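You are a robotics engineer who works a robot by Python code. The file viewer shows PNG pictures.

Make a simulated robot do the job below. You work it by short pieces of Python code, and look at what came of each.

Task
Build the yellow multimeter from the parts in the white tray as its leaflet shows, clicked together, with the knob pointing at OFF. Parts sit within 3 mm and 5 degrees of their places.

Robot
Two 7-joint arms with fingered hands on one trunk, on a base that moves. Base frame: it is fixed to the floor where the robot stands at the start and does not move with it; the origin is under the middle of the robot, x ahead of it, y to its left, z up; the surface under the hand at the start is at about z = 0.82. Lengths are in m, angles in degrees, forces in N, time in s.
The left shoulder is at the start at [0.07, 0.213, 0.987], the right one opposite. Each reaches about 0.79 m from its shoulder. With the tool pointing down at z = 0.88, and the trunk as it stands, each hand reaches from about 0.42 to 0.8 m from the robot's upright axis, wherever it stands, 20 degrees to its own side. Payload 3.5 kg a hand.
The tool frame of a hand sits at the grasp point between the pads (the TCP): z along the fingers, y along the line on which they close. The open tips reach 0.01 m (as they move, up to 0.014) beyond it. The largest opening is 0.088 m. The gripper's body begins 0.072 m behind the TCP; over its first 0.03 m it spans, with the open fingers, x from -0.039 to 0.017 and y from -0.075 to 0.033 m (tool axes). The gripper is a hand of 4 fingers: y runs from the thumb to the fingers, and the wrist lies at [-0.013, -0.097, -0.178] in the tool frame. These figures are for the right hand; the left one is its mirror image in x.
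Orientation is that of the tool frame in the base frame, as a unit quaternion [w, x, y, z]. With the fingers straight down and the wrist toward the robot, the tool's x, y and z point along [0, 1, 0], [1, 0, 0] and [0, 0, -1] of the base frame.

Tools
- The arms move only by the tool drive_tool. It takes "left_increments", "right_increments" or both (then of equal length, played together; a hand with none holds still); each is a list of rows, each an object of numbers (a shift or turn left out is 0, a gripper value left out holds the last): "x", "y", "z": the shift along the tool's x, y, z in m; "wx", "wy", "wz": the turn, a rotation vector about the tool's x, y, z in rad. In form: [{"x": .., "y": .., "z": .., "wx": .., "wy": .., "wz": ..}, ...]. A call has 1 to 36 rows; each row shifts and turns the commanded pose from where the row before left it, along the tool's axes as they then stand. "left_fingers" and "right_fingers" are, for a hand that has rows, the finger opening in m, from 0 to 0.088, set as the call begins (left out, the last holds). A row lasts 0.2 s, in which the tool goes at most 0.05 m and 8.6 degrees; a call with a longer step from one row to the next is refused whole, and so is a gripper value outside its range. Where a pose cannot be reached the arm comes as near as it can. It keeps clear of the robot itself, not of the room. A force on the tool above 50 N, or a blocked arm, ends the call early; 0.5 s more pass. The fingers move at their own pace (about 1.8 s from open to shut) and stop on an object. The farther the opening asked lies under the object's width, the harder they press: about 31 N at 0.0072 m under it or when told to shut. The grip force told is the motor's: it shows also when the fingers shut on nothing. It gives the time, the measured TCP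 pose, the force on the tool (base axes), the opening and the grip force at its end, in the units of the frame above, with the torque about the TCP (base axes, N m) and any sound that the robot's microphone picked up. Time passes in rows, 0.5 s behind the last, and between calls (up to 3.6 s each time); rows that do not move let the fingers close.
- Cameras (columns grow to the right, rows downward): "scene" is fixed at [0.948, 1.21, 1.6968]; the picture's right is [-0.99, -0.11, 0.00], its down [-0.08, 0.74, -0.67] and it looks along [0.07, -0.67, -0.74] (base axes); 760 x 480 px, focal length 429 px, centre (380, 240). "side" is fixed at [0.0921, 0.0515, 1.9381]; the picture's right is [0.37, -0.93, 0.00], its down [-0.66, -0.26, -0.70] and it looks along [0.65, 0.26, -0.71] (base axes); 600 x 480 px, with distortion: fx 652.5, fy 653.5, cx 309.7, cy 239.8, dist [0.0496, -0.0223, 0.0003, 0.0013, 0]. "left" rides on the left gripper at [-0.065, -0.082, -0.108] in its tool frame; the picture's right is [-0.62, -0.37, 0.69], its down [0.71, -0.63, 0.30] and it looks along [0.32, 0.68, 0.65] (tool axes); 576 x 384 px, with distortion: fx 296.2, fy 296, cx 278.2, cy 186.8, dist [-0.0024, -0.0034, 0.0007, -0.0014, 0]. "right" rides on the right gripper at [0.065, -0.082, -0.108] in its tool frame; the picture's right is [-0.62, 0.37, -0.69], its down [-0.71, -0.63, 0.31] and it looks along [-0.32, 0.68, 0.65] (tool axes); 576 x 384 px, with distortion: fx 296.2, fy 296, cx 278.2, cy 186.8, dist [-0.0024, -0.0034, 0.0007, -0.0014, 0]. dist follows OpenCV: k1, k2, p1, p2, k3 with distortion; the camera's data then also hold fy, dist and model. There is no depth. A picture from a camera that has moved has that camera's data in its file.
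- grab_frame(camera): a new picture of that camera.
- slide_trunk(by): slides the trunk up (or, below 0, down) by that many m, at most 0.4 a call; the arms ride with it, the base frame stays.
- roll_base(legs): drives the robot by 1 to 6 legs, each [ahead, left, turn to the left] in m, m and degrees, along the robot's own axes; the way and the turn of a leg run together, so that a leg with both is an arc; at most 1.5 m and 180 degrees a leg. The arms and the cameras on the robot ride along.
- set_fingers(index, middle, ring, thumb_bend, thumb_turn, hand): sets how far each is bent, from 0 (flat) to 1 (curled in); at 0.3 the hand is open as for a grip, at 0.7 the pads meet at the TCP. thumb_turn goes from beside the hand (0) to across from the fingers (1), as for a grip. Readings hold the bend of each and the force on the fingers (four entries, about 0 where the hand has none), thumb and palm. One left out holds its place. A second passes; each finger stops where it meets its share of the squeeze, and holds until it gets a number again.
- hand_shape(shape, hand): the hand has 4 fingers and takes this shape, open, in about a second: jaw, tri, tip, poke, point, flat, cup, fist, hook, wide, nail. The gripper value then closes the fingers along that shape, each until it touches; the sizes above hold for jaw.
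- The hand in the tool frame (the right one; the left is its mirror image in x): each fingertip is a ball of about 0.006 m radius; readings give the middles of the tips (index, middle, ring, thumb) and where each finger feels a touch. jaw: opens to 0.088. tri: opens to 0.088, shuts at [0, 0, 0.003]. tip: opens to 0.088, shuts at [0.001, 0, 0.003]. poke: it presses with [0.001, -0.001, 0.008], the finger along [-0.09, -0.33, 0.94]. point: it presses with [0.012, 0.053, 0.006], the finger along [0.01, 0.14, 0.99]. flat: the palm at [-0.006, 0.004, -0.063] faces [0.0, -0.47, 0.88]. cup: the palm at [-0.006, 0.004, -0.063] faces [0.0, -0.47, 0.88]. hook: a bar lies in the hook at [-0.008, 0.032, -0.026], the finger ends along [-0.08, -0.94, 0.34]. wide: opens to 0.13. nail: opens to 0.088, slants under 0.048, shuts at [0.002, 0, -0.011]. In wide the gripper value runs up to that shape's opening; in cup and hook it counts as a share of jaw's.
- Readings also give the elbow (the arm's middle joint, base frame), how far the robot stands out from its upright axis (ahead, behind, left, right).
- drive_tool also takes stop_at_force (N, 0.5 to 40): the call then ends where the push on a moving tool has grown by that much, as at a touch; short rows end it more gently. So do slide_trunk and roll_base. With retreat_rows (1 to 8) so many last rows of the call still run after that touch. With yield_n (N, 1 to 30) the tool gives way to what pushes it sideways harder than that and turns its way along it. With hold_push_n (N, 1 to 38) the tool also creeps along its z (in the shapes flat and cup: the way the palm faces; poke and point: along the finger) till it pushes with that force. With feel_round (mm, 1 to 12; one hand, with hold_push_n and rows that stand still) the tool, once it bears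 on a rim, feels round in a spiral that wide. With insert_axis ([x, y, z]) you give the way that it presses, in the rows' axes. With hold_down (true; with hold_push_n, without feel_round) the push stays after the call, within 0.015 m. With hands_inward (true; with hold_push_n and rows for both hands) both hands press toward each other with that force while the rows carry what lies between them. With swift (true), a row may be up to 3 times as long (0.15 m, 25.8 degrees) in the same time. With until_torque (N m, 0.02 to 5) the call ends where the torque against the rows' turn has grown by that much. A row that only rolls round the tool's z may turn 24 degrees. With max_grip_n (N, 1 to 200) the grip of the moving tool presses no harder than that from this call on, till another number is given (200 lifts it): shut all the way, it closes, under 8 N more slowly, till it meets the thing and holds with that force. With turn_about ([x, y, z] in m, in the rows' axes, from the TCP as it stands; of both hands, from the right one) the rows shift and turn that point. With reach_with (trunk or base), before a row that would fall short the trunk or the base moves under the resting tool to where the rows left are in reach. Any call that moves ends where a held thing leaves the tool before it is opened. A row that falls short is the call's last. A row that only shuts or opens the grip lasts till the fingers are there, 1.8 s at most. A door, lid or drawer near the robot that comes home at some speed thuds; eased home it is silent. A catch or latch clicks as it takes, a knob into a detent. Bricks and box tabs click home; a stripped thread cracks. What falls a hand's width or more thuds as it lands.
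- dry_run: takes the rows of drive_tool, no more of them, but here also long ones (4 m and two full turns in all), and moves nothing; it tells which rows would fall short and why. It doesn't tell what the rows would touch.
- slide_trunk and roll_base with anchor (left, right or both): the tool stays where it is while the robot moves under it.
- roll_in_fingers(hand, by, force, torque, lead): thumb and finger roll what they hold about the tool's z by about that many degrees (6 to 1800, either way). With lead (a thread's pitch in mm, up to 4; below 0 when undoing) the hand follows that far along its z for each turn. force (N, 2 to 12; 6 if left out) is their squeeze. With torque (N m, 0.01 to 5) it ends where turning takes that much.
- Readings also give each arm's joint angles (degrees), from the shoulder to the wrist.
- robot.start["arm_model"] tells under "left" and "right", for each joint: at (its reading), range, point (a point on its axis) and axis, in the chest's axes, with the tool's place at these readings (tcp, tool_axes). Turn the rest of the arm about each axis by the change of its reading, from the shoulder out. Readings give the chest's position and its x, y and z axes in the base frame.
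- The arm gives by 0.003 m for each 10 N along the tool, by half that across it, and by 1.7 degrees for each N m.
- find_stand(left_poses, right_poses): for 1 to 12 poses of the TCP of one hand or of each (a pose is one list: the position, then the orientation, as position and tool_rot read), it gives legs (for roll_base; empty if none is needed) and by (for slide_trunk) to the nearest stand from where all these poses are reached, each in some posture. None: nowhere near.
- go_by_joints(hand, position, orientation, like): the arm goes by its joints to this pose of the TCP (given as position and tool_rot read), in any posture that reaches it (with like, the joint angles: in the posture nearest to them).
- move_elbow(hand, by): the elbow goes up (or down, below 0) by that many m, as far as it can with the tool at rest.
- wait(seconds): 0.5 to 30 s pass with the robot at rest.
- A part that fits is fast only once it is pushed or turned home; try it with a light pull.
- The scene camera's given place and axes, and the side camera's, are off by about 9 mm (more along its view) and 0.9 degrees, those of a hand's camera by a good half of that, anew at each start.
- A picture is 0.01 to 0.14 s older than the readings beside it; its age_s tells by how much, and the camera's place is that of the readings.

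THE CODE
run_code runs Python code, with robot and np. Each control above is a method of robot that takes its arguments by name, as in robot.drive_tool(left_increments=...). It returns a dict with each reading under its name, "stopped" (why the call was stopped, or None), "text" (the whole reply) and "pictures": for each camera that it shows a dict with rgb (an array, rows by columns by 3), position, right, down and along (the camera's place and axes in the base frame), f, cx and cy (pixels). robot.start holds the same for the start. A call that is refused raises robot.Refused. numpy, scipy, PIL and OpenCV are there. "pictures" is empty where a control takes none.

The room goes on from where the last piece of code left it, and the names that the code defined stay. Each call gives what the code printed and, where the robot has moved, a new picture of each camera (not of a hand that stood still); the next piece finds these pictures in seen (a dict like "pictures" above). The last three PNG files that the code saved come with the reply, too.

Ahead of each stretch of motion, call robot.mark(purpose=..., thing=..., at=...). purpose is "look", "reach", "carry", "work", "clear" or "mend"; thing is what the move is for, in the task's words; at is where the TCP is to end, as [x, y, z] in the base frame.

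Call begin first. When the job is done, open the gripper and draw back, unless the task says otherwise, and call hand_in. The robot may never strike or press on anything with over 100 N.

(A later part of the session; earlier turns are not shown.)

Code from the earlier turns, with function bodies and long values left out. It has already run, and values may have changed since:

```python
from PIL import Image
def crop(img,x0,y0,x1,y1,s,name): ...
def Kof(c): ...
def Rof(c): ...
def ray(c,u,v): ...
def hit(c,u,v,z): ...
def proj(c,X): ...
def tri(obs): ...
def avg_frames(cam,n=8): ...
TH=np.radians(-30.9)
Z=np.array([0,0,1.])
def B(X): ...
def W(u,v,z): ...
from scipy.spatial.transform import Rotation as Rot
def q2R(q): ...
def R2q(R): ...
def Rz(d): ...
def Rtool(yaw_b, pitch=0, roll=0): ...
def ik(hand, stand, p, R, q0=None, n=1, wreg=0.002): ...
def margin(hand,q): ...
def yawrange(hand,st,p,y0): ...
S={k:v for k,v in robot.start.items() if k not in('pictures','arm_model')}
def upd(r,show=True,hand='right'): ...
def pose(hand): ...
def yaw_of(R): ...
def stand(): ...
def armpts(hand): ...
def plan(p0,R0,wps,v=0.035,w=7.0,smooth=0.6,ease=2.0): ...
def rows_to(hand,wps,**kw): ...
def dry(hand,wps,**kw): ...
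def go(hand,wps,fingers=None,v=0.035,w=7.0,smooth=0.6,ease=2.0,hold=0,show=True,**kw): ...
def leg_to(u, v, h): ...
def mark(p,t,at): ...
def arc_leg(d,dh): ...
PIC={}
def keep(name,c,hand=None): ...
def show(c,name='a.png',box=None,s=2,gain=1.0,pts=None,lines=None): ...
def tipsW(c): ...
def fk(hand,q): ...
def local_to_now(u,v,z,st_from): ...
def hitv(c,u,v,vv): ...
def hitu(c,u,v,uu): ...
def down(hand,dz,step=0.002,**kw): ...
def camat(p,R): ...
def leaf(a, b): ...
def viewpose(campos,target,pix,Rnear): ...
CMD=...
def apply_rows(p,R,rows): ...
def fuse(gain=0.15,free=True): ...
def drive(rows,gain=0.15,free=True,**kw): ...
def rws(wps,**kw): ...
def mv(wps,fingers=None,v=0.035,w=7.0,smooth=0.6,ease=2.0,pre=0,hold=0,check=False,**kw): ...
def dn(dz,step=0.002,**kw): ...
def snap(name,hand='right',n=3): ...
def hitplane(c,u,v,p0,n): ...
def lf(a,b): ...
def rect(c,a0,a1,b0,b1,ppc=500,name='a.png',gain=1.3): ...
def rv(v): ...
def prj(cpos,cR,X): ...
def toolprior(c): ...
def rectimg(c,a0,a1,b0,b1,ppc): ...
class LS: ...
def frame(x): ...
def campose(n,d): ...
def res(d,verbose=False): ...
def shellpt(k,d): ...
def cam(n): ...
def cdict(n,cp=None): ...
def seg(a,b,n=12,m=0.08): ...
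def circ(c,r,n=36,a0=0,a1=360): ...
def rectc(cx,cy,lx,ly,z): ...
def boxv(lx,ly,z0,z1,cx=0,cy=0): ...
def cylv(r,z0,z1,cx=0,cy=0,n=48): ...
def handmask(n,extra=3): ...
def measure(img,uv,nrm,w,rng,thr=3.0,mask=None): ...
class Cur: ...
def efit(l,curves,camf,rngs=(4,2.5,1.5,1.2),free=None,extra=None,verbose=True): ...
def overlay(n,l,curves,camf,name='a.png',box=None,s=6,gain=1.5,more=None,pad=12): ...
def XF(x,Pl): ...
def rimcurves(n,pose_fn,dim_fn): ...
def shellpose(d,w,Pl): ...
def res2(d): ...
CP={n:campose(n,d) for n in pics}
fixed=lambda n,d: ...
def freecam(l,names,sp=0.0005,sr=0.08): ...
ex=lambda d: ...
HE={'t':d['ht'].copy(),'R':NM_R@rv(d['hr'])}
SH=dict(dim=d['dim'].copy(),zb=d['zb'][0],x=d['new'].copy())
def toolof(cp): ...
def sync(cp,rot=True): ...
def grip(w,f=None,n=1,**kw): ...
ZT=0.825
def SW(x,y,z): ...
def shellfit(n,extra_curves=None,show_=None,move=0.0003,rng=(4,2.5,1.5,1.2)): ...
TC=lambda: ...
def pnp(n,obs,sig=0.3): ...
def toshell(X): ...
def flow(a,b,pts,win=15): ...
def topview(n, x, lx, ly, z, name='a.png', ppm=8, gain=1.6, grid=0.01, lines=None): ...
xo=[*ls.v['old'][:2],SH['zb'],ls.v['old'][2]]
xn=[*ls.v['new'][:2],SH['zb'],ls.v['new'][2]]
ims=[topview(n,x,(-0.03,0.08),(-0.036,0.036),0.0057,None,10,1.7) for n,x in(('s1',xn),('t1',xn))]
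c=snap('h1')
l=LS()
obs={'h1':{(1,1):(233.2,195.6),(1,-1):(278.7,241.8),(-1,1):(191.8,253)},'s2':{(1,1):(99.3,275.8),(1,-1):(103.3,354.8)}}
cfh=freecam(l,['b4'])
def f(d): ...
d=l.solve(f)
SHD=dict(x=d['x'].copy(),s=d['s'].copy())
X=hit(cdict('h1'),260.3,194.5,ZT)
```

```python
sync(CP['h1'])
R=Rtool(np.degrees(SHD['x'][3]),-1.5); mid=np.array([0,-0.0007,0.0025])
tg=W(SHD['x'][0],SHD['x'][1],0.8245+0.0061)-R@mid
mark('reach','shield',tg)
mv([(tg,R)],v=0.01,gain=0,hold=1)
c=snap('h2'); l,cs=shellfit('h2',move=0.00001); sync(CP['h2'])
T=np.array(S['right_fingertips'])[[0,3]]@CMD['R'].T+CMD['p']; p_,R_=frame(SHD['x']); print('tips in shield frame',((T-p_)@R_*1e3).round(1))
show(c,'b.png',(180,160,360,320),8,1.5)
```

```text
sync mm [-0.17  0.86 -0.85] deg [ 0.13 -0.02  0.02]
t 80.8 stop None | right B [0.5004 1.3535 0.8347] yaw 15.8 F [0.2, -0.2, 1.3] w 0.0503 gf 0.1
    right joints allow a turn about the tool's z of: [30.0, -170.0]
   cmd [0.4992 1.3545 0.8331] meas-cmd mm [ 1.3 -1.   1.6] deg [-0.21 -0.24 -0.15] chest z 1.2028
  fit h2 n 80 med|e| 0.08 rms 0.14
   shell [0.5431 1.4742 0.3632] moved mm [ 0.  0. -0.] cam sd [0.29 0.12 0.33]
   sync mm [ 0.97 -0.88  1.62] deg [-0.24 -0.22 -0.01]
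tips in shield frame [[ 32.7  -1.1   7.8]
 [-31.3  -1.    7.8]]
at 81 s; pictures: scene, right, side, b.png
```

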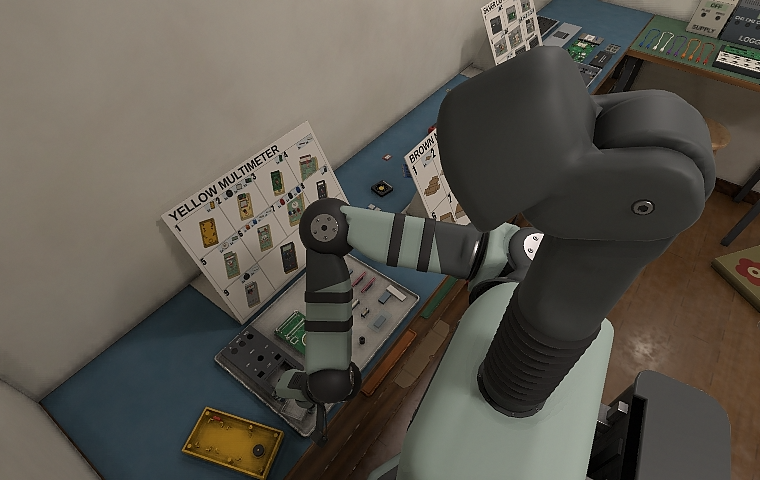

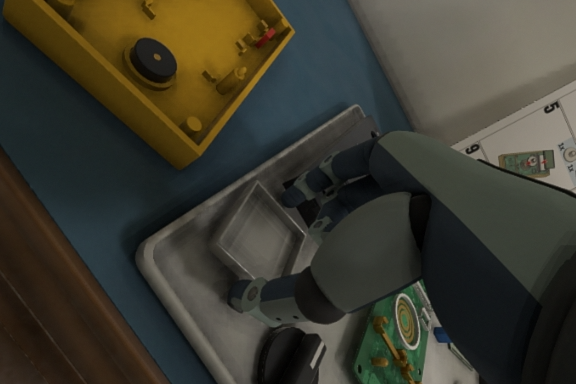

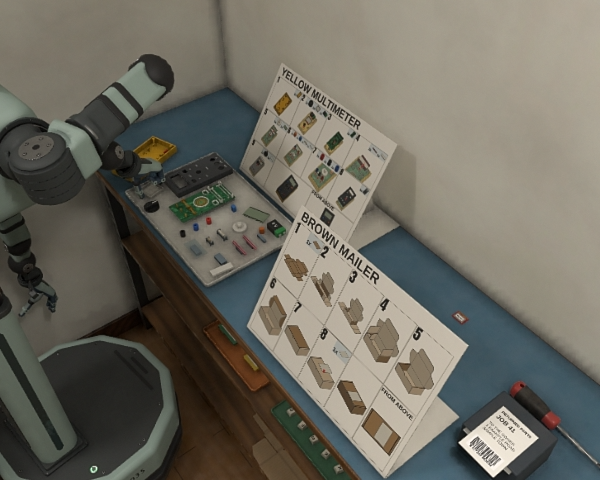

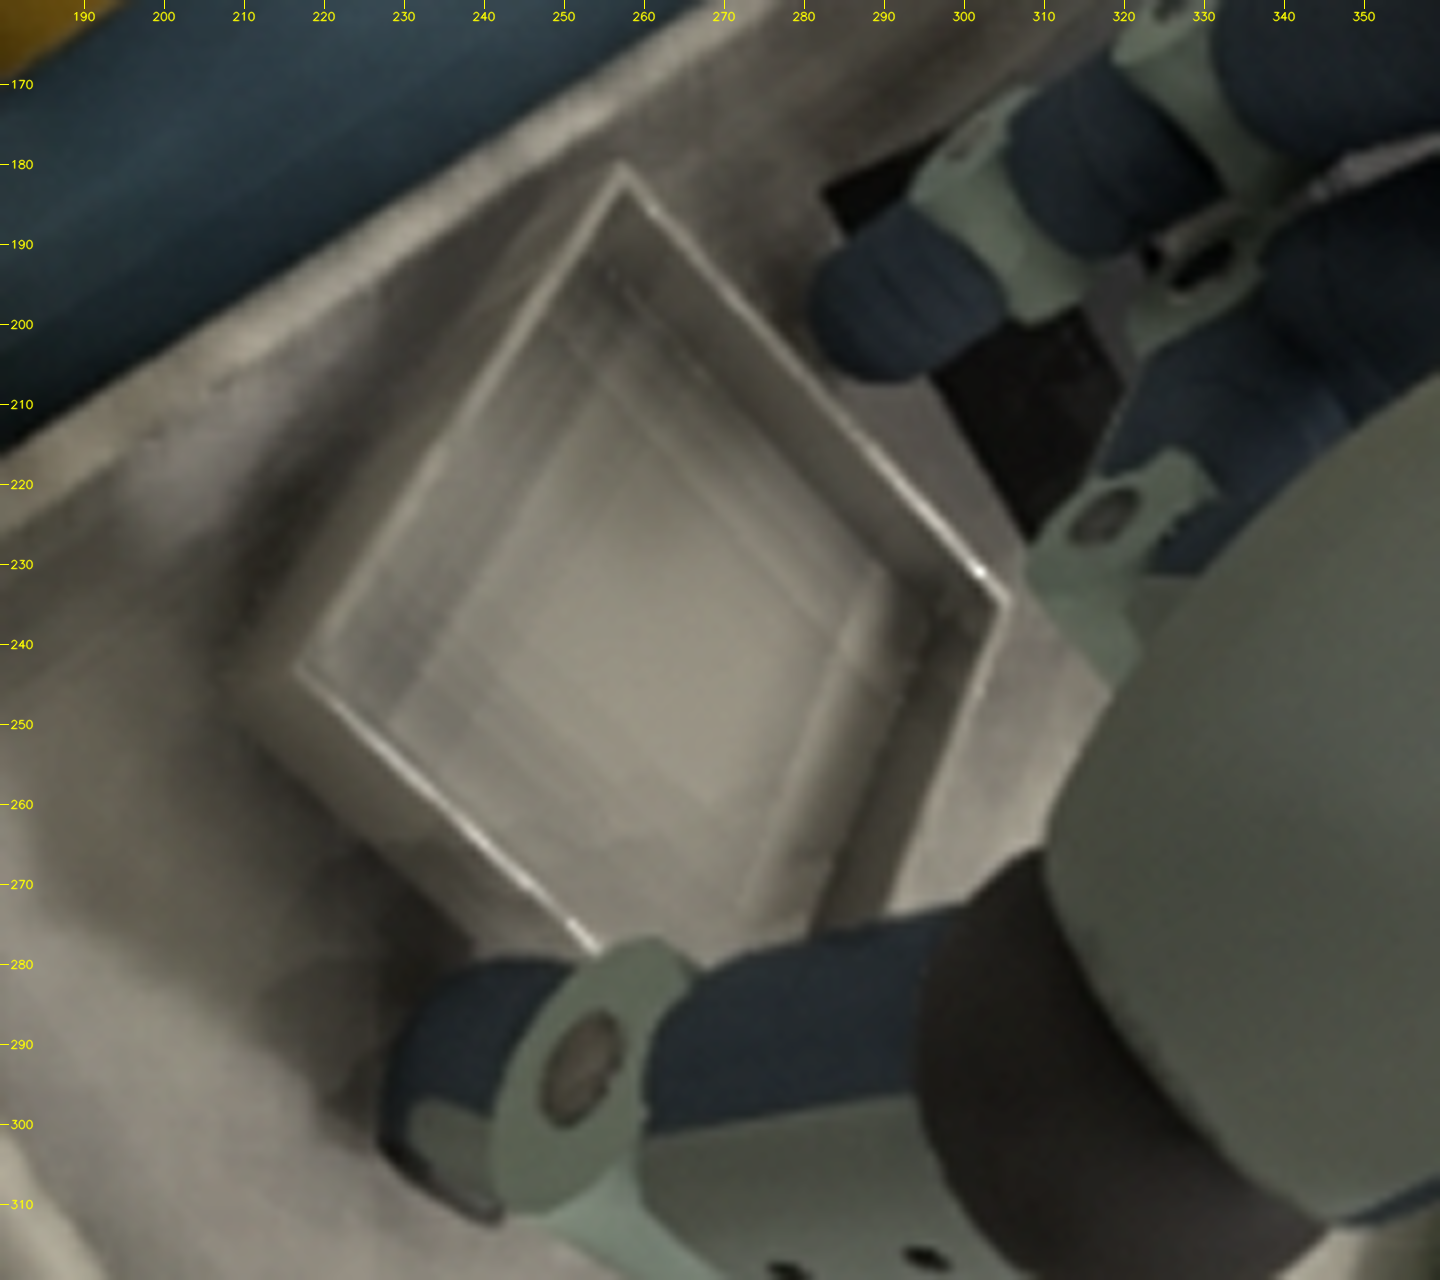

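```python
print([l for l in S['text'].split('\n') if l.startswith('right_')])
```

```text
['right_position: [1.1245, 0.9044, 0.8347]', 'right_tool_rot: [0.013, 0.794, 0.608, 0.007]', 'right_contact_force: [0.2, -0.2, 1.3]', 'right_wrist_torque: [0.02, 0.06, 0.01]', 'right_grip_width: 0.0503', 'right_gripper_force: 0.1', 'right_shape: tip', 'right_bend: [0.47, 0.93, 0.95, 0.48, 1.0]', 'right_finger forces: [0.0, 0.0, 0.0, 0.2, 1.7, 0.0]', 'right_fingertips: [[0.0, 0.0313, 0.0034], [-0.0075, -0.0031, -0.0406], [-0.0209, -0.0067, -0.0459], [0.0001, -0.0327, 0.0015]]', 'right_touch: [-, -, -, [0.0032, -0.0377, 0.0095]]', 'right_joint angles: [97.9, -12.3, 50.6, 115.4, 70.1, 43.4, 33.6]', 'right_elbow: [1.0469, 0.7799, 1.2259]']
at 81 s; pictures: none, as the robot has not moved
```

```python
def touch(): return [l for l in S['text'].split('\n') if l.startswith('right_touch')]
nail=np.array([0.0032,-0.0377,0.0095]); R=Rtool(15.9,0.0); p_,R_=frame(SHD['x'])
tg=CMD['p']+CMD['R']@nail-R@nail+R_@np.array([-0.0005,0.0007,-0.0008])
mv([(tg,R)],v=0.003,gain=0)
grip(0.03,5); print(touch())
c=snap('h3')
mark('carry','shield',SW(0.002,0,0.013))
mv([(CMD['p']+0.012*Z,CMD['R'])],v=0.006,gain=0); print(touch(),S['right_fingertips'],S['right_finger forces'])
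c=snap('h4'); show(PIC['h3'],'a.png',(180,160,360,320),7,1.5); show(c,'b.png',(180,160,360,320),7,1.5)
```

```text
t 81.2 stop None | right B [0.4976 1.3545 0.8343] yaw 15.9 F [-0.7, -0.2, 2.9] w 0.0497 gf 0.0
    right joints allow a turn about the tool's z of: [30.0, -170.0]
   cmd [0.4998 1.3542 0.8328] meas-cmd mm [-2.1  0.4  1.5] deg [ 0.17 -0.19  0.05] chest z 1.2028
t 81.9 stop None | right B [0.4996 1.3543 0.833 ] yaw 15.9 F [-0.3, 0.0, 3.2] w 0.0436 gf 4.6
    right joints allow a turn about the tool's z of: [30.0, -170.0]
   cmd [0.4998 1.3542 0.8328] meas-cmd mm [-0.1  0.2  0.2] deg [ 0.38 -0.28  0.05] chest z 1.2028
   tips [[0.0001, 0.0266, 0.0031], [-0.0075, -0.0031, -0.0406], [-0.0209, -0.0067, -0.0459], [-0.0009, -0.0289, 0.0022]] ff [3.0, 0.0, 0.1, 0.0, 2.6, 0.0]
['right_touch: [[0.0, 0.0272, 0.0084], -, -, [0.001, -0.0284, 0.0056]]']
t 83.2 stop None | right B [0.4981 1.354  0.8441] yaw 16.0 F [0.0, -0.4, -0.3] w 0.0418 gf 4.8
    right joints allow a turn about the tool's z of: [30.0, -170.0]
   cmd [0.4998 1.3542 0.8448] meas-cmd mm [-1.7 -0.2 -0.7] deg [ 0.17 -0.19  0.14] chest z 1.2028
['right_touch: [[0.0, 0.0225, 0.0037], -, -, [0.0001, -0.0238, 0.0028]]'] [[0.0009, 0.0261, 0.0036], [-0.0066, -0.0026, -0.0478], [-0.0215, -0.0052, -0.0529], [0.0001, -0.0281, 0.002]] [4.5, 0.1, 0.0, 0.0, 4.6, 0.0]
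at 83 s; pictures: scene, right, side, a.png, b.png
```

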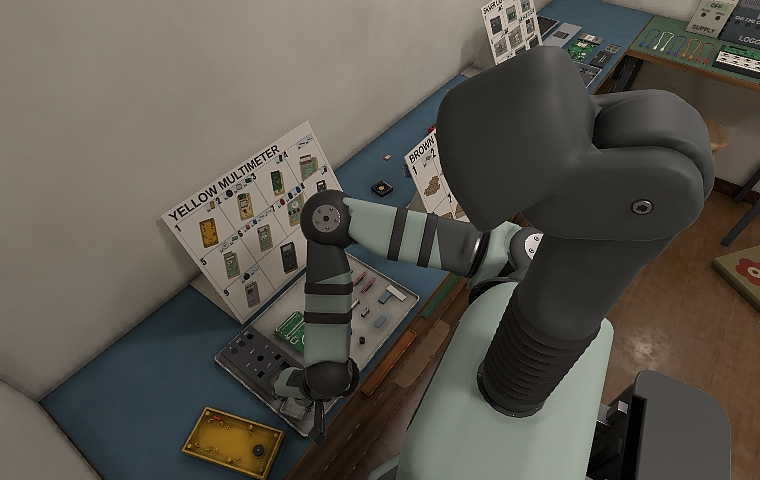

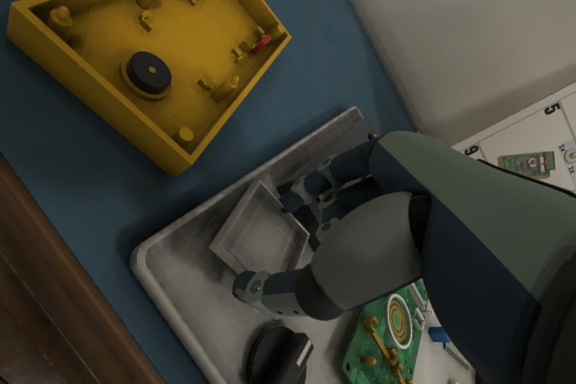

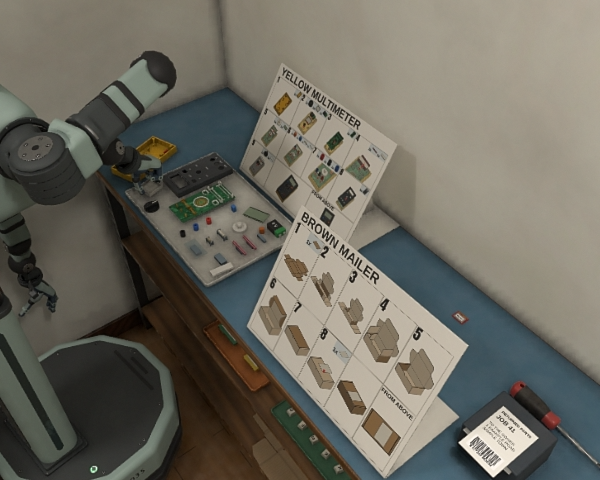

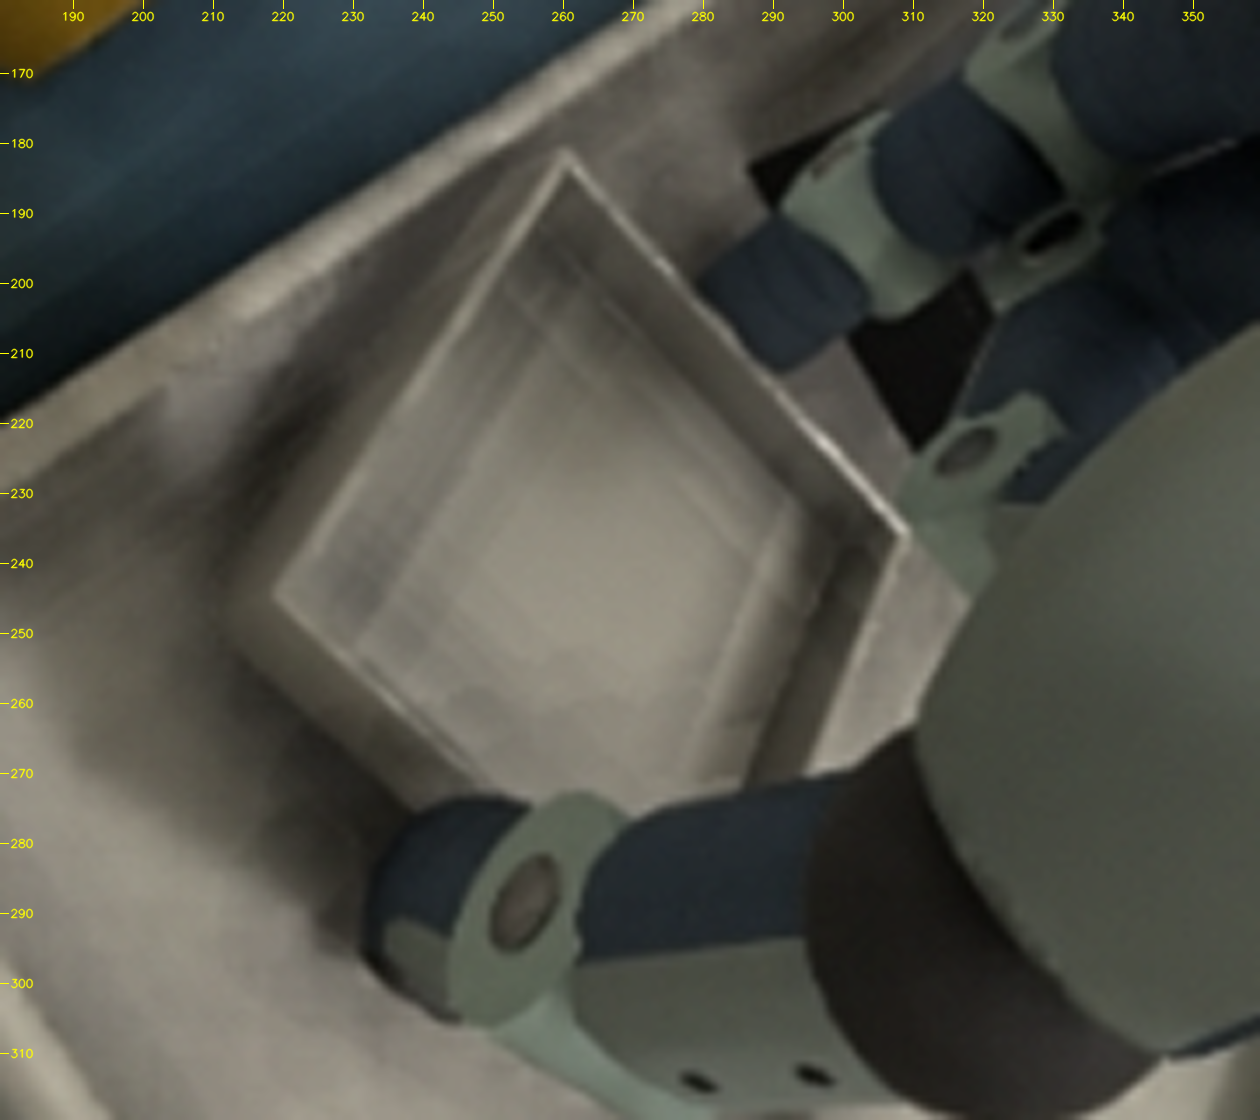

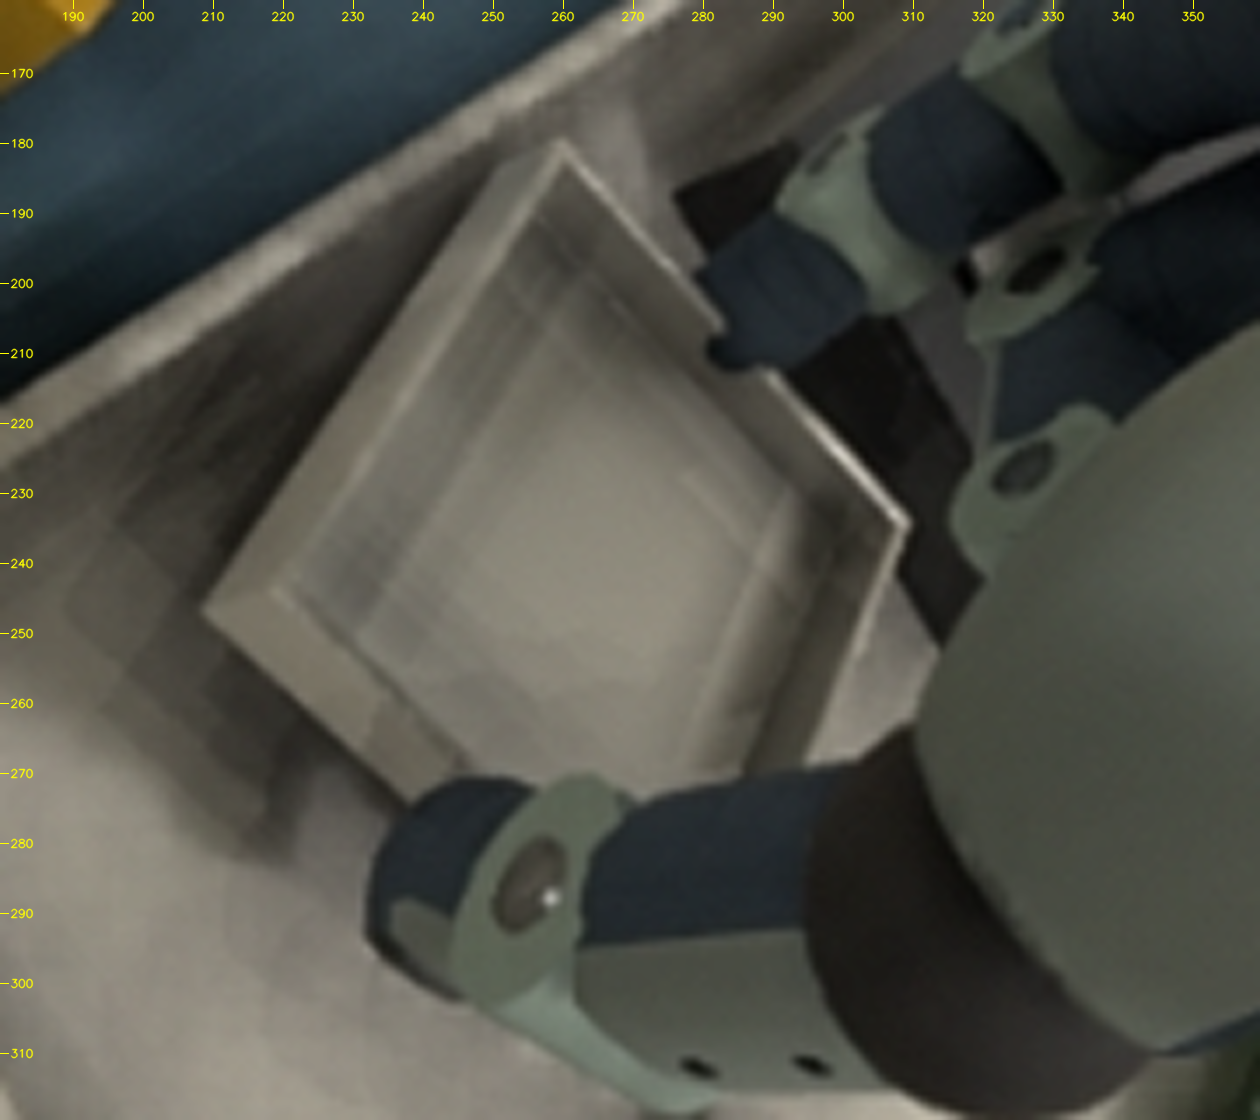

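```python
l,cs=shellfit('h3',move=0.00001)
s_=SHD['s']; RIMC=lambda ks:np.array([[k[0]*(s_[0]/2-.0005),k[1]*(s_[1]/2-.0005),s_[2]] for k in ks])
ks=[(1,1),(1,-1),(-1,1)]
l=LS(); l.add('x',SHD['x'],[.002,.002,.0002,.05])
d=l.solve(lambda d:(prj(*CP['h3'],XF(d['x'],RIMC(ks)))-[(260.5,181.5),(308.6,235.5),(219,244.5)])/0.3); print(d)
def intool(n,x):
    p,R=toolof(cam(n)); q,Q=frame(x); return R.T@(q-p),R.T@Q
IH=intool('h3',d['x']); print(IH)
def toolfor(ih,x,y,z,yaw=0,level=True):
    # tool pose that puts the held part's origin at shell (x,y,z)
    Q=rv([0,0,TH+SH['x'][2]+np.radians(yaw)]); R=Q@ih[1].T
    return SW(x,y,z)-R@ih[0],R
p,R=toolfor(IH,0.002,0,0.0057+0.005)
mark('carry','shield',toolfor(IH,0.002,0,0.003)[0])
mv([(np.r_[CMD['p'][:2],0.875],CMD['R']),(np.r_[p[:2],0.872],R),(p,R)],check=True,v=0.025,hold=1)
print(touch(),S['right_joint angles'])
c=snap('h5'); l,cs=shellfit('h5',move=0.0002); sync(CP['h5'])
show(c,'a.png',(180,160,360,320),8,1.7)
```

```text
fit h3 n 80 med|e| 0.06 rms 0.14
   shell [0.5431 1.4742 0.3632] moved mm [ 0. -0.  0.] cam sd [0.28 0.12 0.33]
{'x': array([0.4985, 1.3547, 0.8246, 0.2772])}
(array([-0.    , -0.001 ,  0.0094]), array([[-0.0011,  1.    ,  0.0032],
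       [ 1.    ,  0.0011,  0.0053],
       [ 0.0053,  0.0032, -1.    ]]))
t 85.8 stop None | right B [0.5444 1.4772 0.8411] yaw 21.1 F [-0.1, -0.2, 0.1] w 0.0418 gf 5.5
    right joints allow a turn about the tool's z of: [20.0, -130.0]
   cmd [0.5459 1.4752 0.8424] meas-cmd mm [-1.5  2.  -1.3] deg [0.15 0.07 0.21] chest z 1.2034
['right_touch: [[0.0007, 0.0225, 0.0036], -, -, [-0.0003, -0.0239, 0.0021]]'] [91.9, -16.9, 60.8, 85.2, 60.1, 33.2, 0.1]
  fit h5 n 76 med|e| 0.15 rms 0.18
   shell [0.5433 1.4743 0.3628] moved mm [ 0.1   0.06 -0.03] cam sd [0.2  0.19 0.1 ]
   sync mm [-1.17  0.91 -0.7 ] deg [0.1  0.04 0.13]
at 86 s; pictures: scene, right, side, a.png
```

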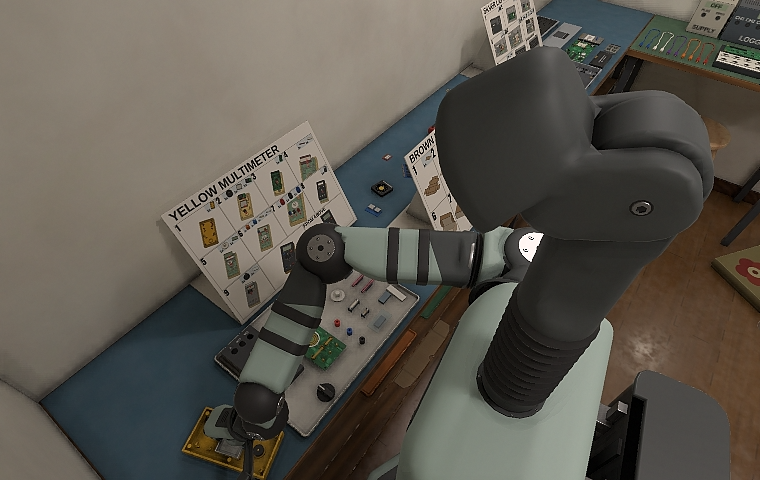

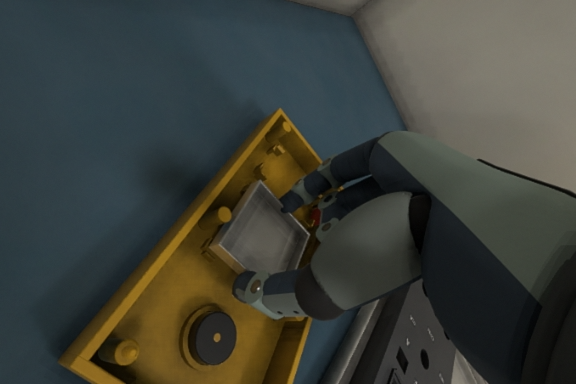

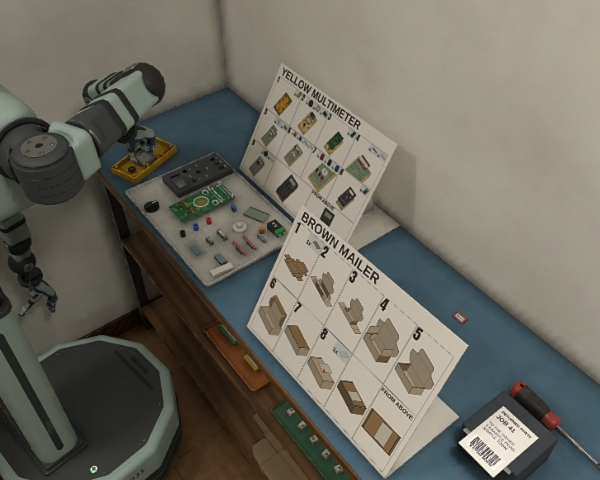

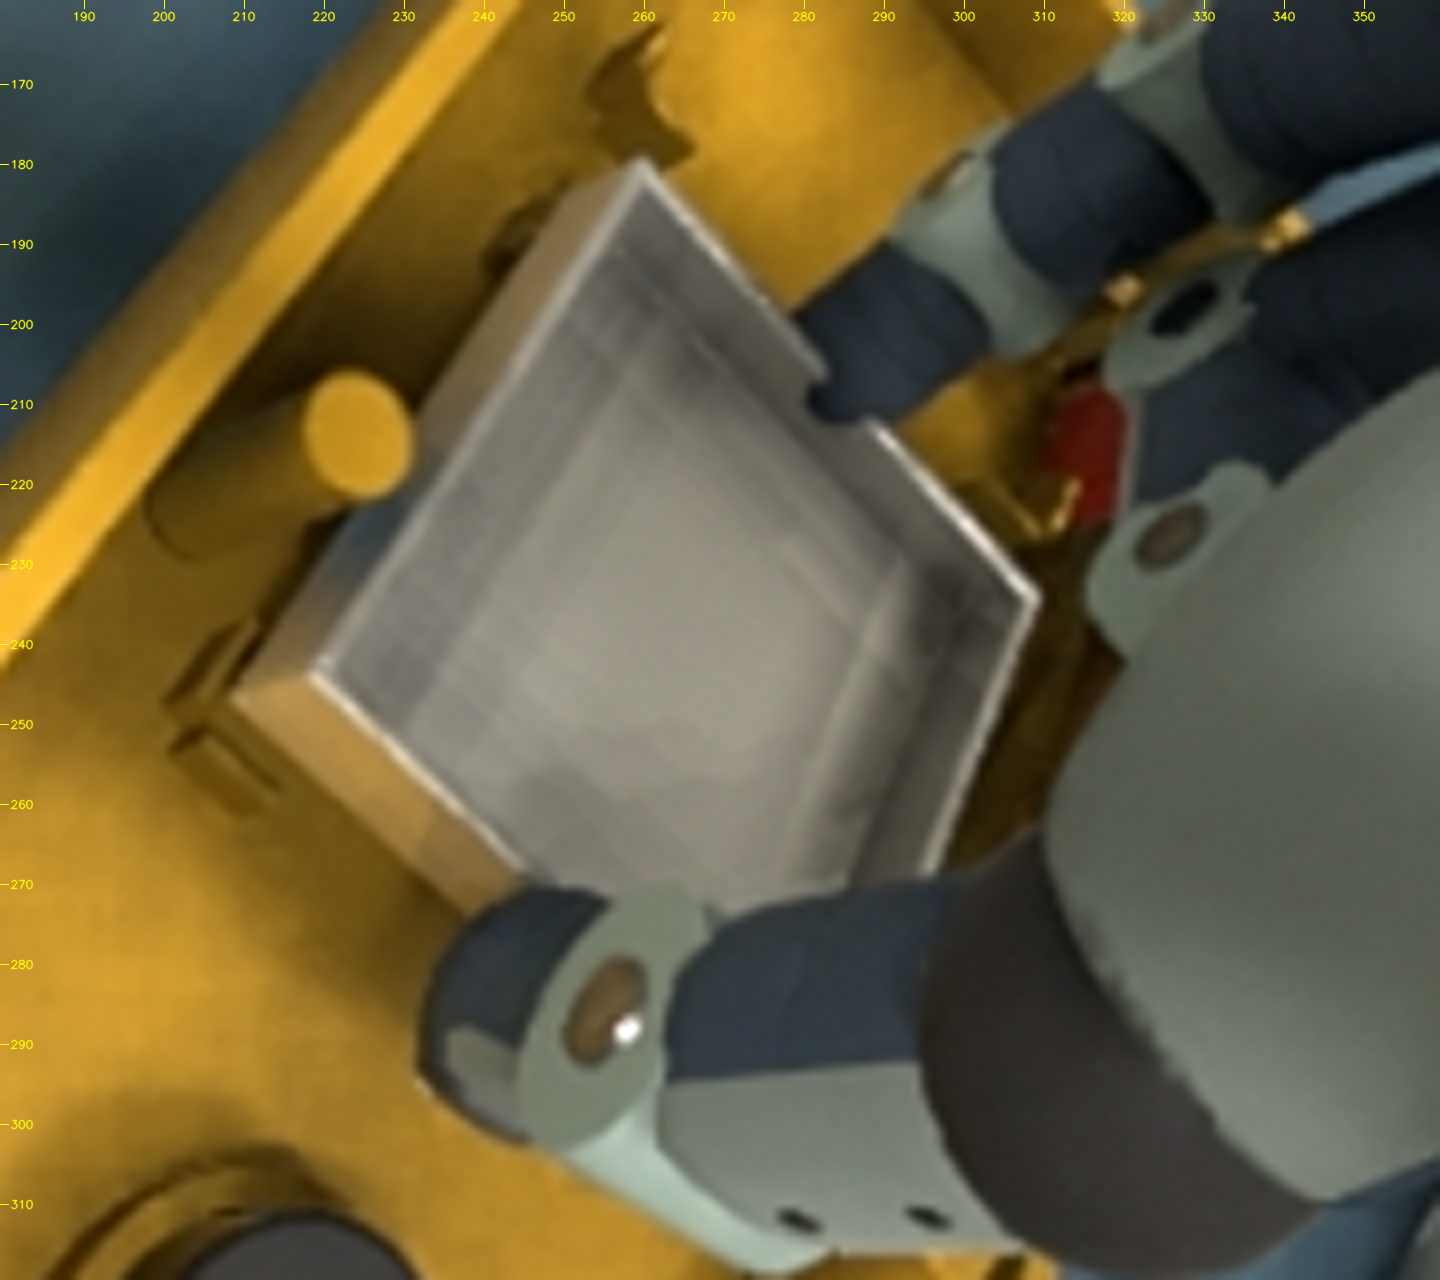

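```python
def ihfit_pts(ih0,Pl,uv,sp=(0.001,0.001,0.0004),sr=(1.5,3,2),ymid=None):
    l=LS(); l.add('t',ih0[0],sp); l.add('r',[0,0,0],np.radians(sr))
    def f(d):
        e=((prj(HE['t'],HE['R'],Pl@(rv(d['r'])@ih0[1]).T+d['t'])-np.array(uv))/0.3).ravel()
        return e if ymid is None else np.r_[e,(d['t'][1]-ymid)/0.0004]
    d=l.solve(f); print('   in hand',(d['t']*1e3).round(2),np.degrees(d['r']).round(2),'sd',(l.sd['t']*1e3).round(2),np.degrees(l.sd['r']).round(2),'res',(f(d)*.3).round(1))
    return d['t'].copy(),rv(d['r'])@ih0[1]
def where(ih,p=None,R=None):
    p=CMD['p'] if p is None else p; R=CMD['R'] if R is None else R
    Q=rv([0,0,TH+SH['x'][2]]); e=Rot.from_matrix(Q.T@R@ih[1]).as_euler('xyz',degrees=True)
    print('   part in shell mm',(toshell(p+R@ih[0])*1e3).round(2),'rpy',e.round(2))
IH2=ihfit_pts(IH,RIMC(ks),[(259.5,180.3),(308.7,234.2),(219.2,243.9)],ymid=-0.0007); where(IH2)
def yawonly(ih,x,y,z,yaw=0):
    # keep the tool's tilt, fix only yaw and place
    Q=rv([0,0,TH+SH['x'][2]+np.radians(yaw)]); M=Q.T@CMD['R']@ih[1]; a=np.arctan2(M[1,0]-M[0,1],M[0,0]+M[1,1])
    R=rv([0,0,-a])@CMD['R']; return SW(x,y,z)-R@ih[0],R
p,R=yawonly(IH2,0.002,0,0.0068)
mv([(p+0.002*Z,R),(p,R)],v=0.0015,gain=0,smooth=0,ease=0.5)
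c=snap('h6'); l,cs=shellfit('h6',move=0.00001); sync(CP['h6']); where(IH2)
```

```text
in hand [ 0.46 -0.68  9.11] [-0.26 -0.08 -0.61] sd [0.19 0.24 0.29] [0.4  0.44 0.19] res [ 0.1  0.3 -0.1 -0.2 -0.1 -0.1  0. ]
   part in shell mm [ 1.28  2.09 10.09] rpy [ 0.05 -0.26  0.8 ]
t 86.8 stop None | right B [0.5469 1.475  0.8375] yaw 20.3 F [-0.3, 0.1, -0.7] w 0.0418 gf 4.9
    right joints allow a turn about the tool's z of: [20.0, -130.0]
   cmd [0.5459 1.4747 0.8382] meas-cmd mm [ 1.   0.3 -0.7] deg [-0.23 -0.01  0.04] chest z 1.2034
  fit h6 n 76 med|e| 0.15 rms 0.25
   shell [0.5433 1.4743 0.3628] moved mm [ 0.  0. -0.] cam sd [0.06 0.05 0.09]
   sync mm [ 0.85 -1.18  0.01] deg [-0.14  0.05 -0.  ]
   part in shell mm [ 2.36 -1.42  6.81] rpy [-0.06 -0.16  0.  ]
at 87 s; pictures: scene, right, side
```

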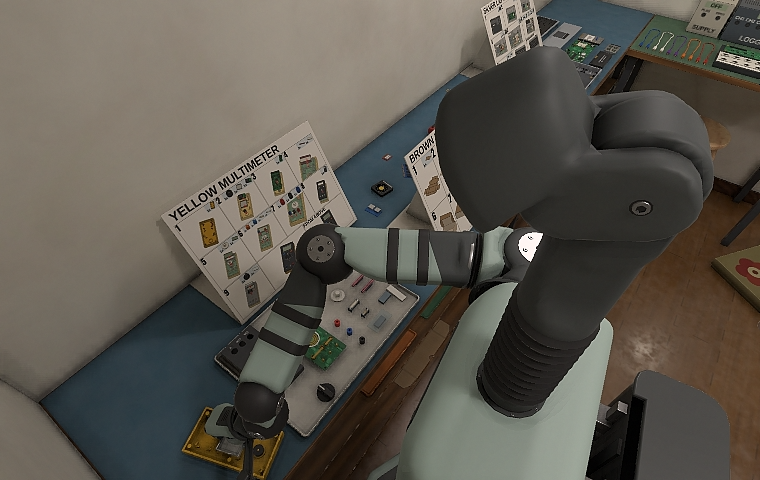

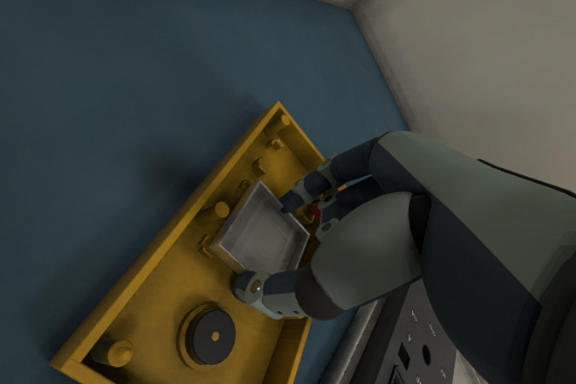

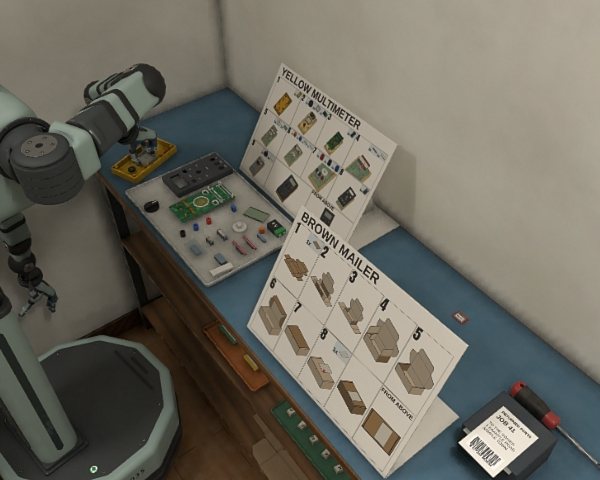

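```python
upd(robot.wait(seconds=0.8)); fuse(free=False)
c=snap('h7'); l,cs=shellfit('h7',move=0.00001); sync(CP['h7']); where(IH2); print(S['right_joint angles'])
```

```text
t 87.6 stop None | right B [0.5471 1.475  0.8378] yaw 20.3 F [-0.8, -0.5, 0.4] w 0.0418 gf 4.7
   cmd [0.5467 1.4735 0.8382] meas-cmd mm [ 0.3  1.5 -0.4] deg [ 0.02 -0.1   0.04] chest z 1.2034
  fit h7 n 77 med|e| 0.14 rms 0.22
   shell [0.5433 1.4743 0.3628] moved mm [0. 0. 0.] cam sd [0.06 0.05 0.09]
   sync mm [0.18 0.03 0.22] deg [ 0.02 -0.01 -0.02]
   part in shell mm [ 2.54 -1.45  7.03] rpy [-0.05 -0.18 -0.02]
[91.6, -16.8, 60.4, 84.8, 60.2, 33.3, 0.5]
at 88 s; pictures: scene, side
```

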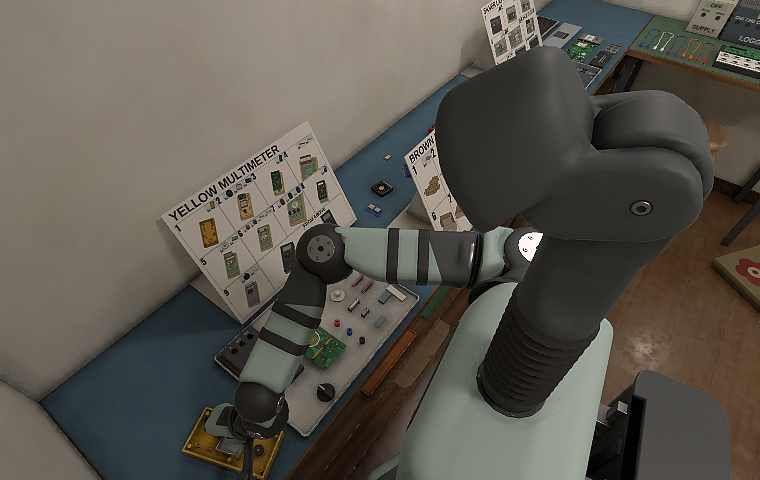

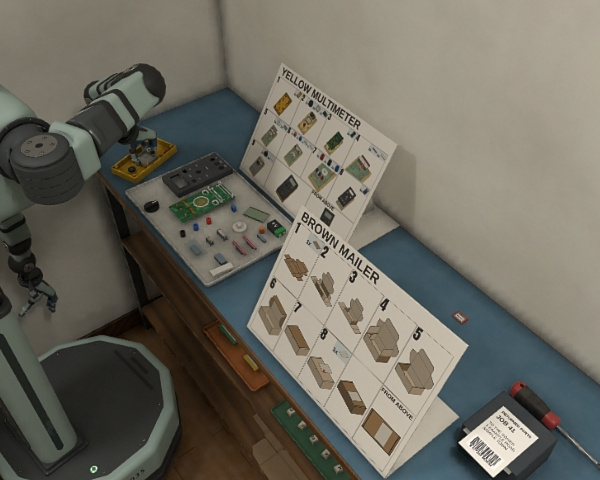

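```python
p,R=yawonly(IH2,0.002,0,0.0066)
mv([(p,R)],v=0.002,gain=0,hold=1)
c=snap('h8'); l,cs=shellfit('h8',move=0.00001); sync(CP['h8']); where(IH2)
e=toshell(CMD['p']+CMD['R']@IH2[0])[:2]-[0.002,0]
if np.linalg.norm(e)<0.0009:
    mark('work','shield',CMD['p']-0.004*Z)
    dn(0.0065,step=0.0008,stop_at_force=7)
    c=snap('h9'); l,cs=shellfit('h9'); sync(CP['h9']); where(IH2); print(touch(),S['right_finger forces'])
show(c,'a.png',(180,160,360,320),8,1.7)
```

```text
t 88.3 stop None | right B [0.5447 1.4753 0.8379] yaw 20.3 F [-0.2, 0.3, 0.2] w 0.0418 gf 4.8
    right joints allow a turn about the tool's z of: [20.0, -130.0]
   cmd [0.5459 1.4747 0.838 ] meas-cmd mm [-1.2  0.6 -0.1] deg [ 0.   -0.09  0.04] chest z 1.2034
  fit h8 n 76 med|e| 0.15 rms 0.20
   shell [0.5433 1.4743 0.3628] moved mm [-0. -0. -0.] cam sd [0.05 0.05 0.09]
   sync mm [-0.78  0.33 -0.24] deg [0.   0.01 0.01]
   part in shell mm [1.39 0.58 6.36] rpy [-0.04 -0.17  0.01]
t 91.1 stop stopped in row 9 (right hand): the force on the tool changed by as much as was asked; the commanded pose now lies on the row's line, as far along as the tool got | right B [0.5451 1.4754 0.8336] yaw 20.3 F [0.3, 0.6, 2.1] w 0.041 gf 5.3
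    right joints allow a turn about the tool's z of: [20.0, -130.0] | stopped in row 9 (right hand): the force on the tool changed by as much as was asked; the commanded pose now lies on the row's line, as far along as the tool got
   cmd [0.5451 1.4751 0.8336] meas-cmd mm [-0.1  0.4  0. ] deg [0.04 0.01 0.02] chest z 1.2034
  fit h9 n 74 med|e| 0.15 rms 0.21
   shell [0.5432 1.4744 0.3629] moved mm [-0.05  0.11  0.01] cam sd [0.28 0.27 0.09]
   sync mm [1.   0.64 0.42] deg [0.05 0.07 0.01]
   part in shell mm [2.55 0.72 2.63] rpy [ 0.03 -0.12  0.02]
['right_touch: [[-0.0008, 0.0221, 0.0026], -, -, [0.0006, -0.026, 0.0048]]'] [5.2, 0.0, 0.0, 0.0, 7.6, 0.0]
at 91 s; pictures: scene, right, side, a.png
```

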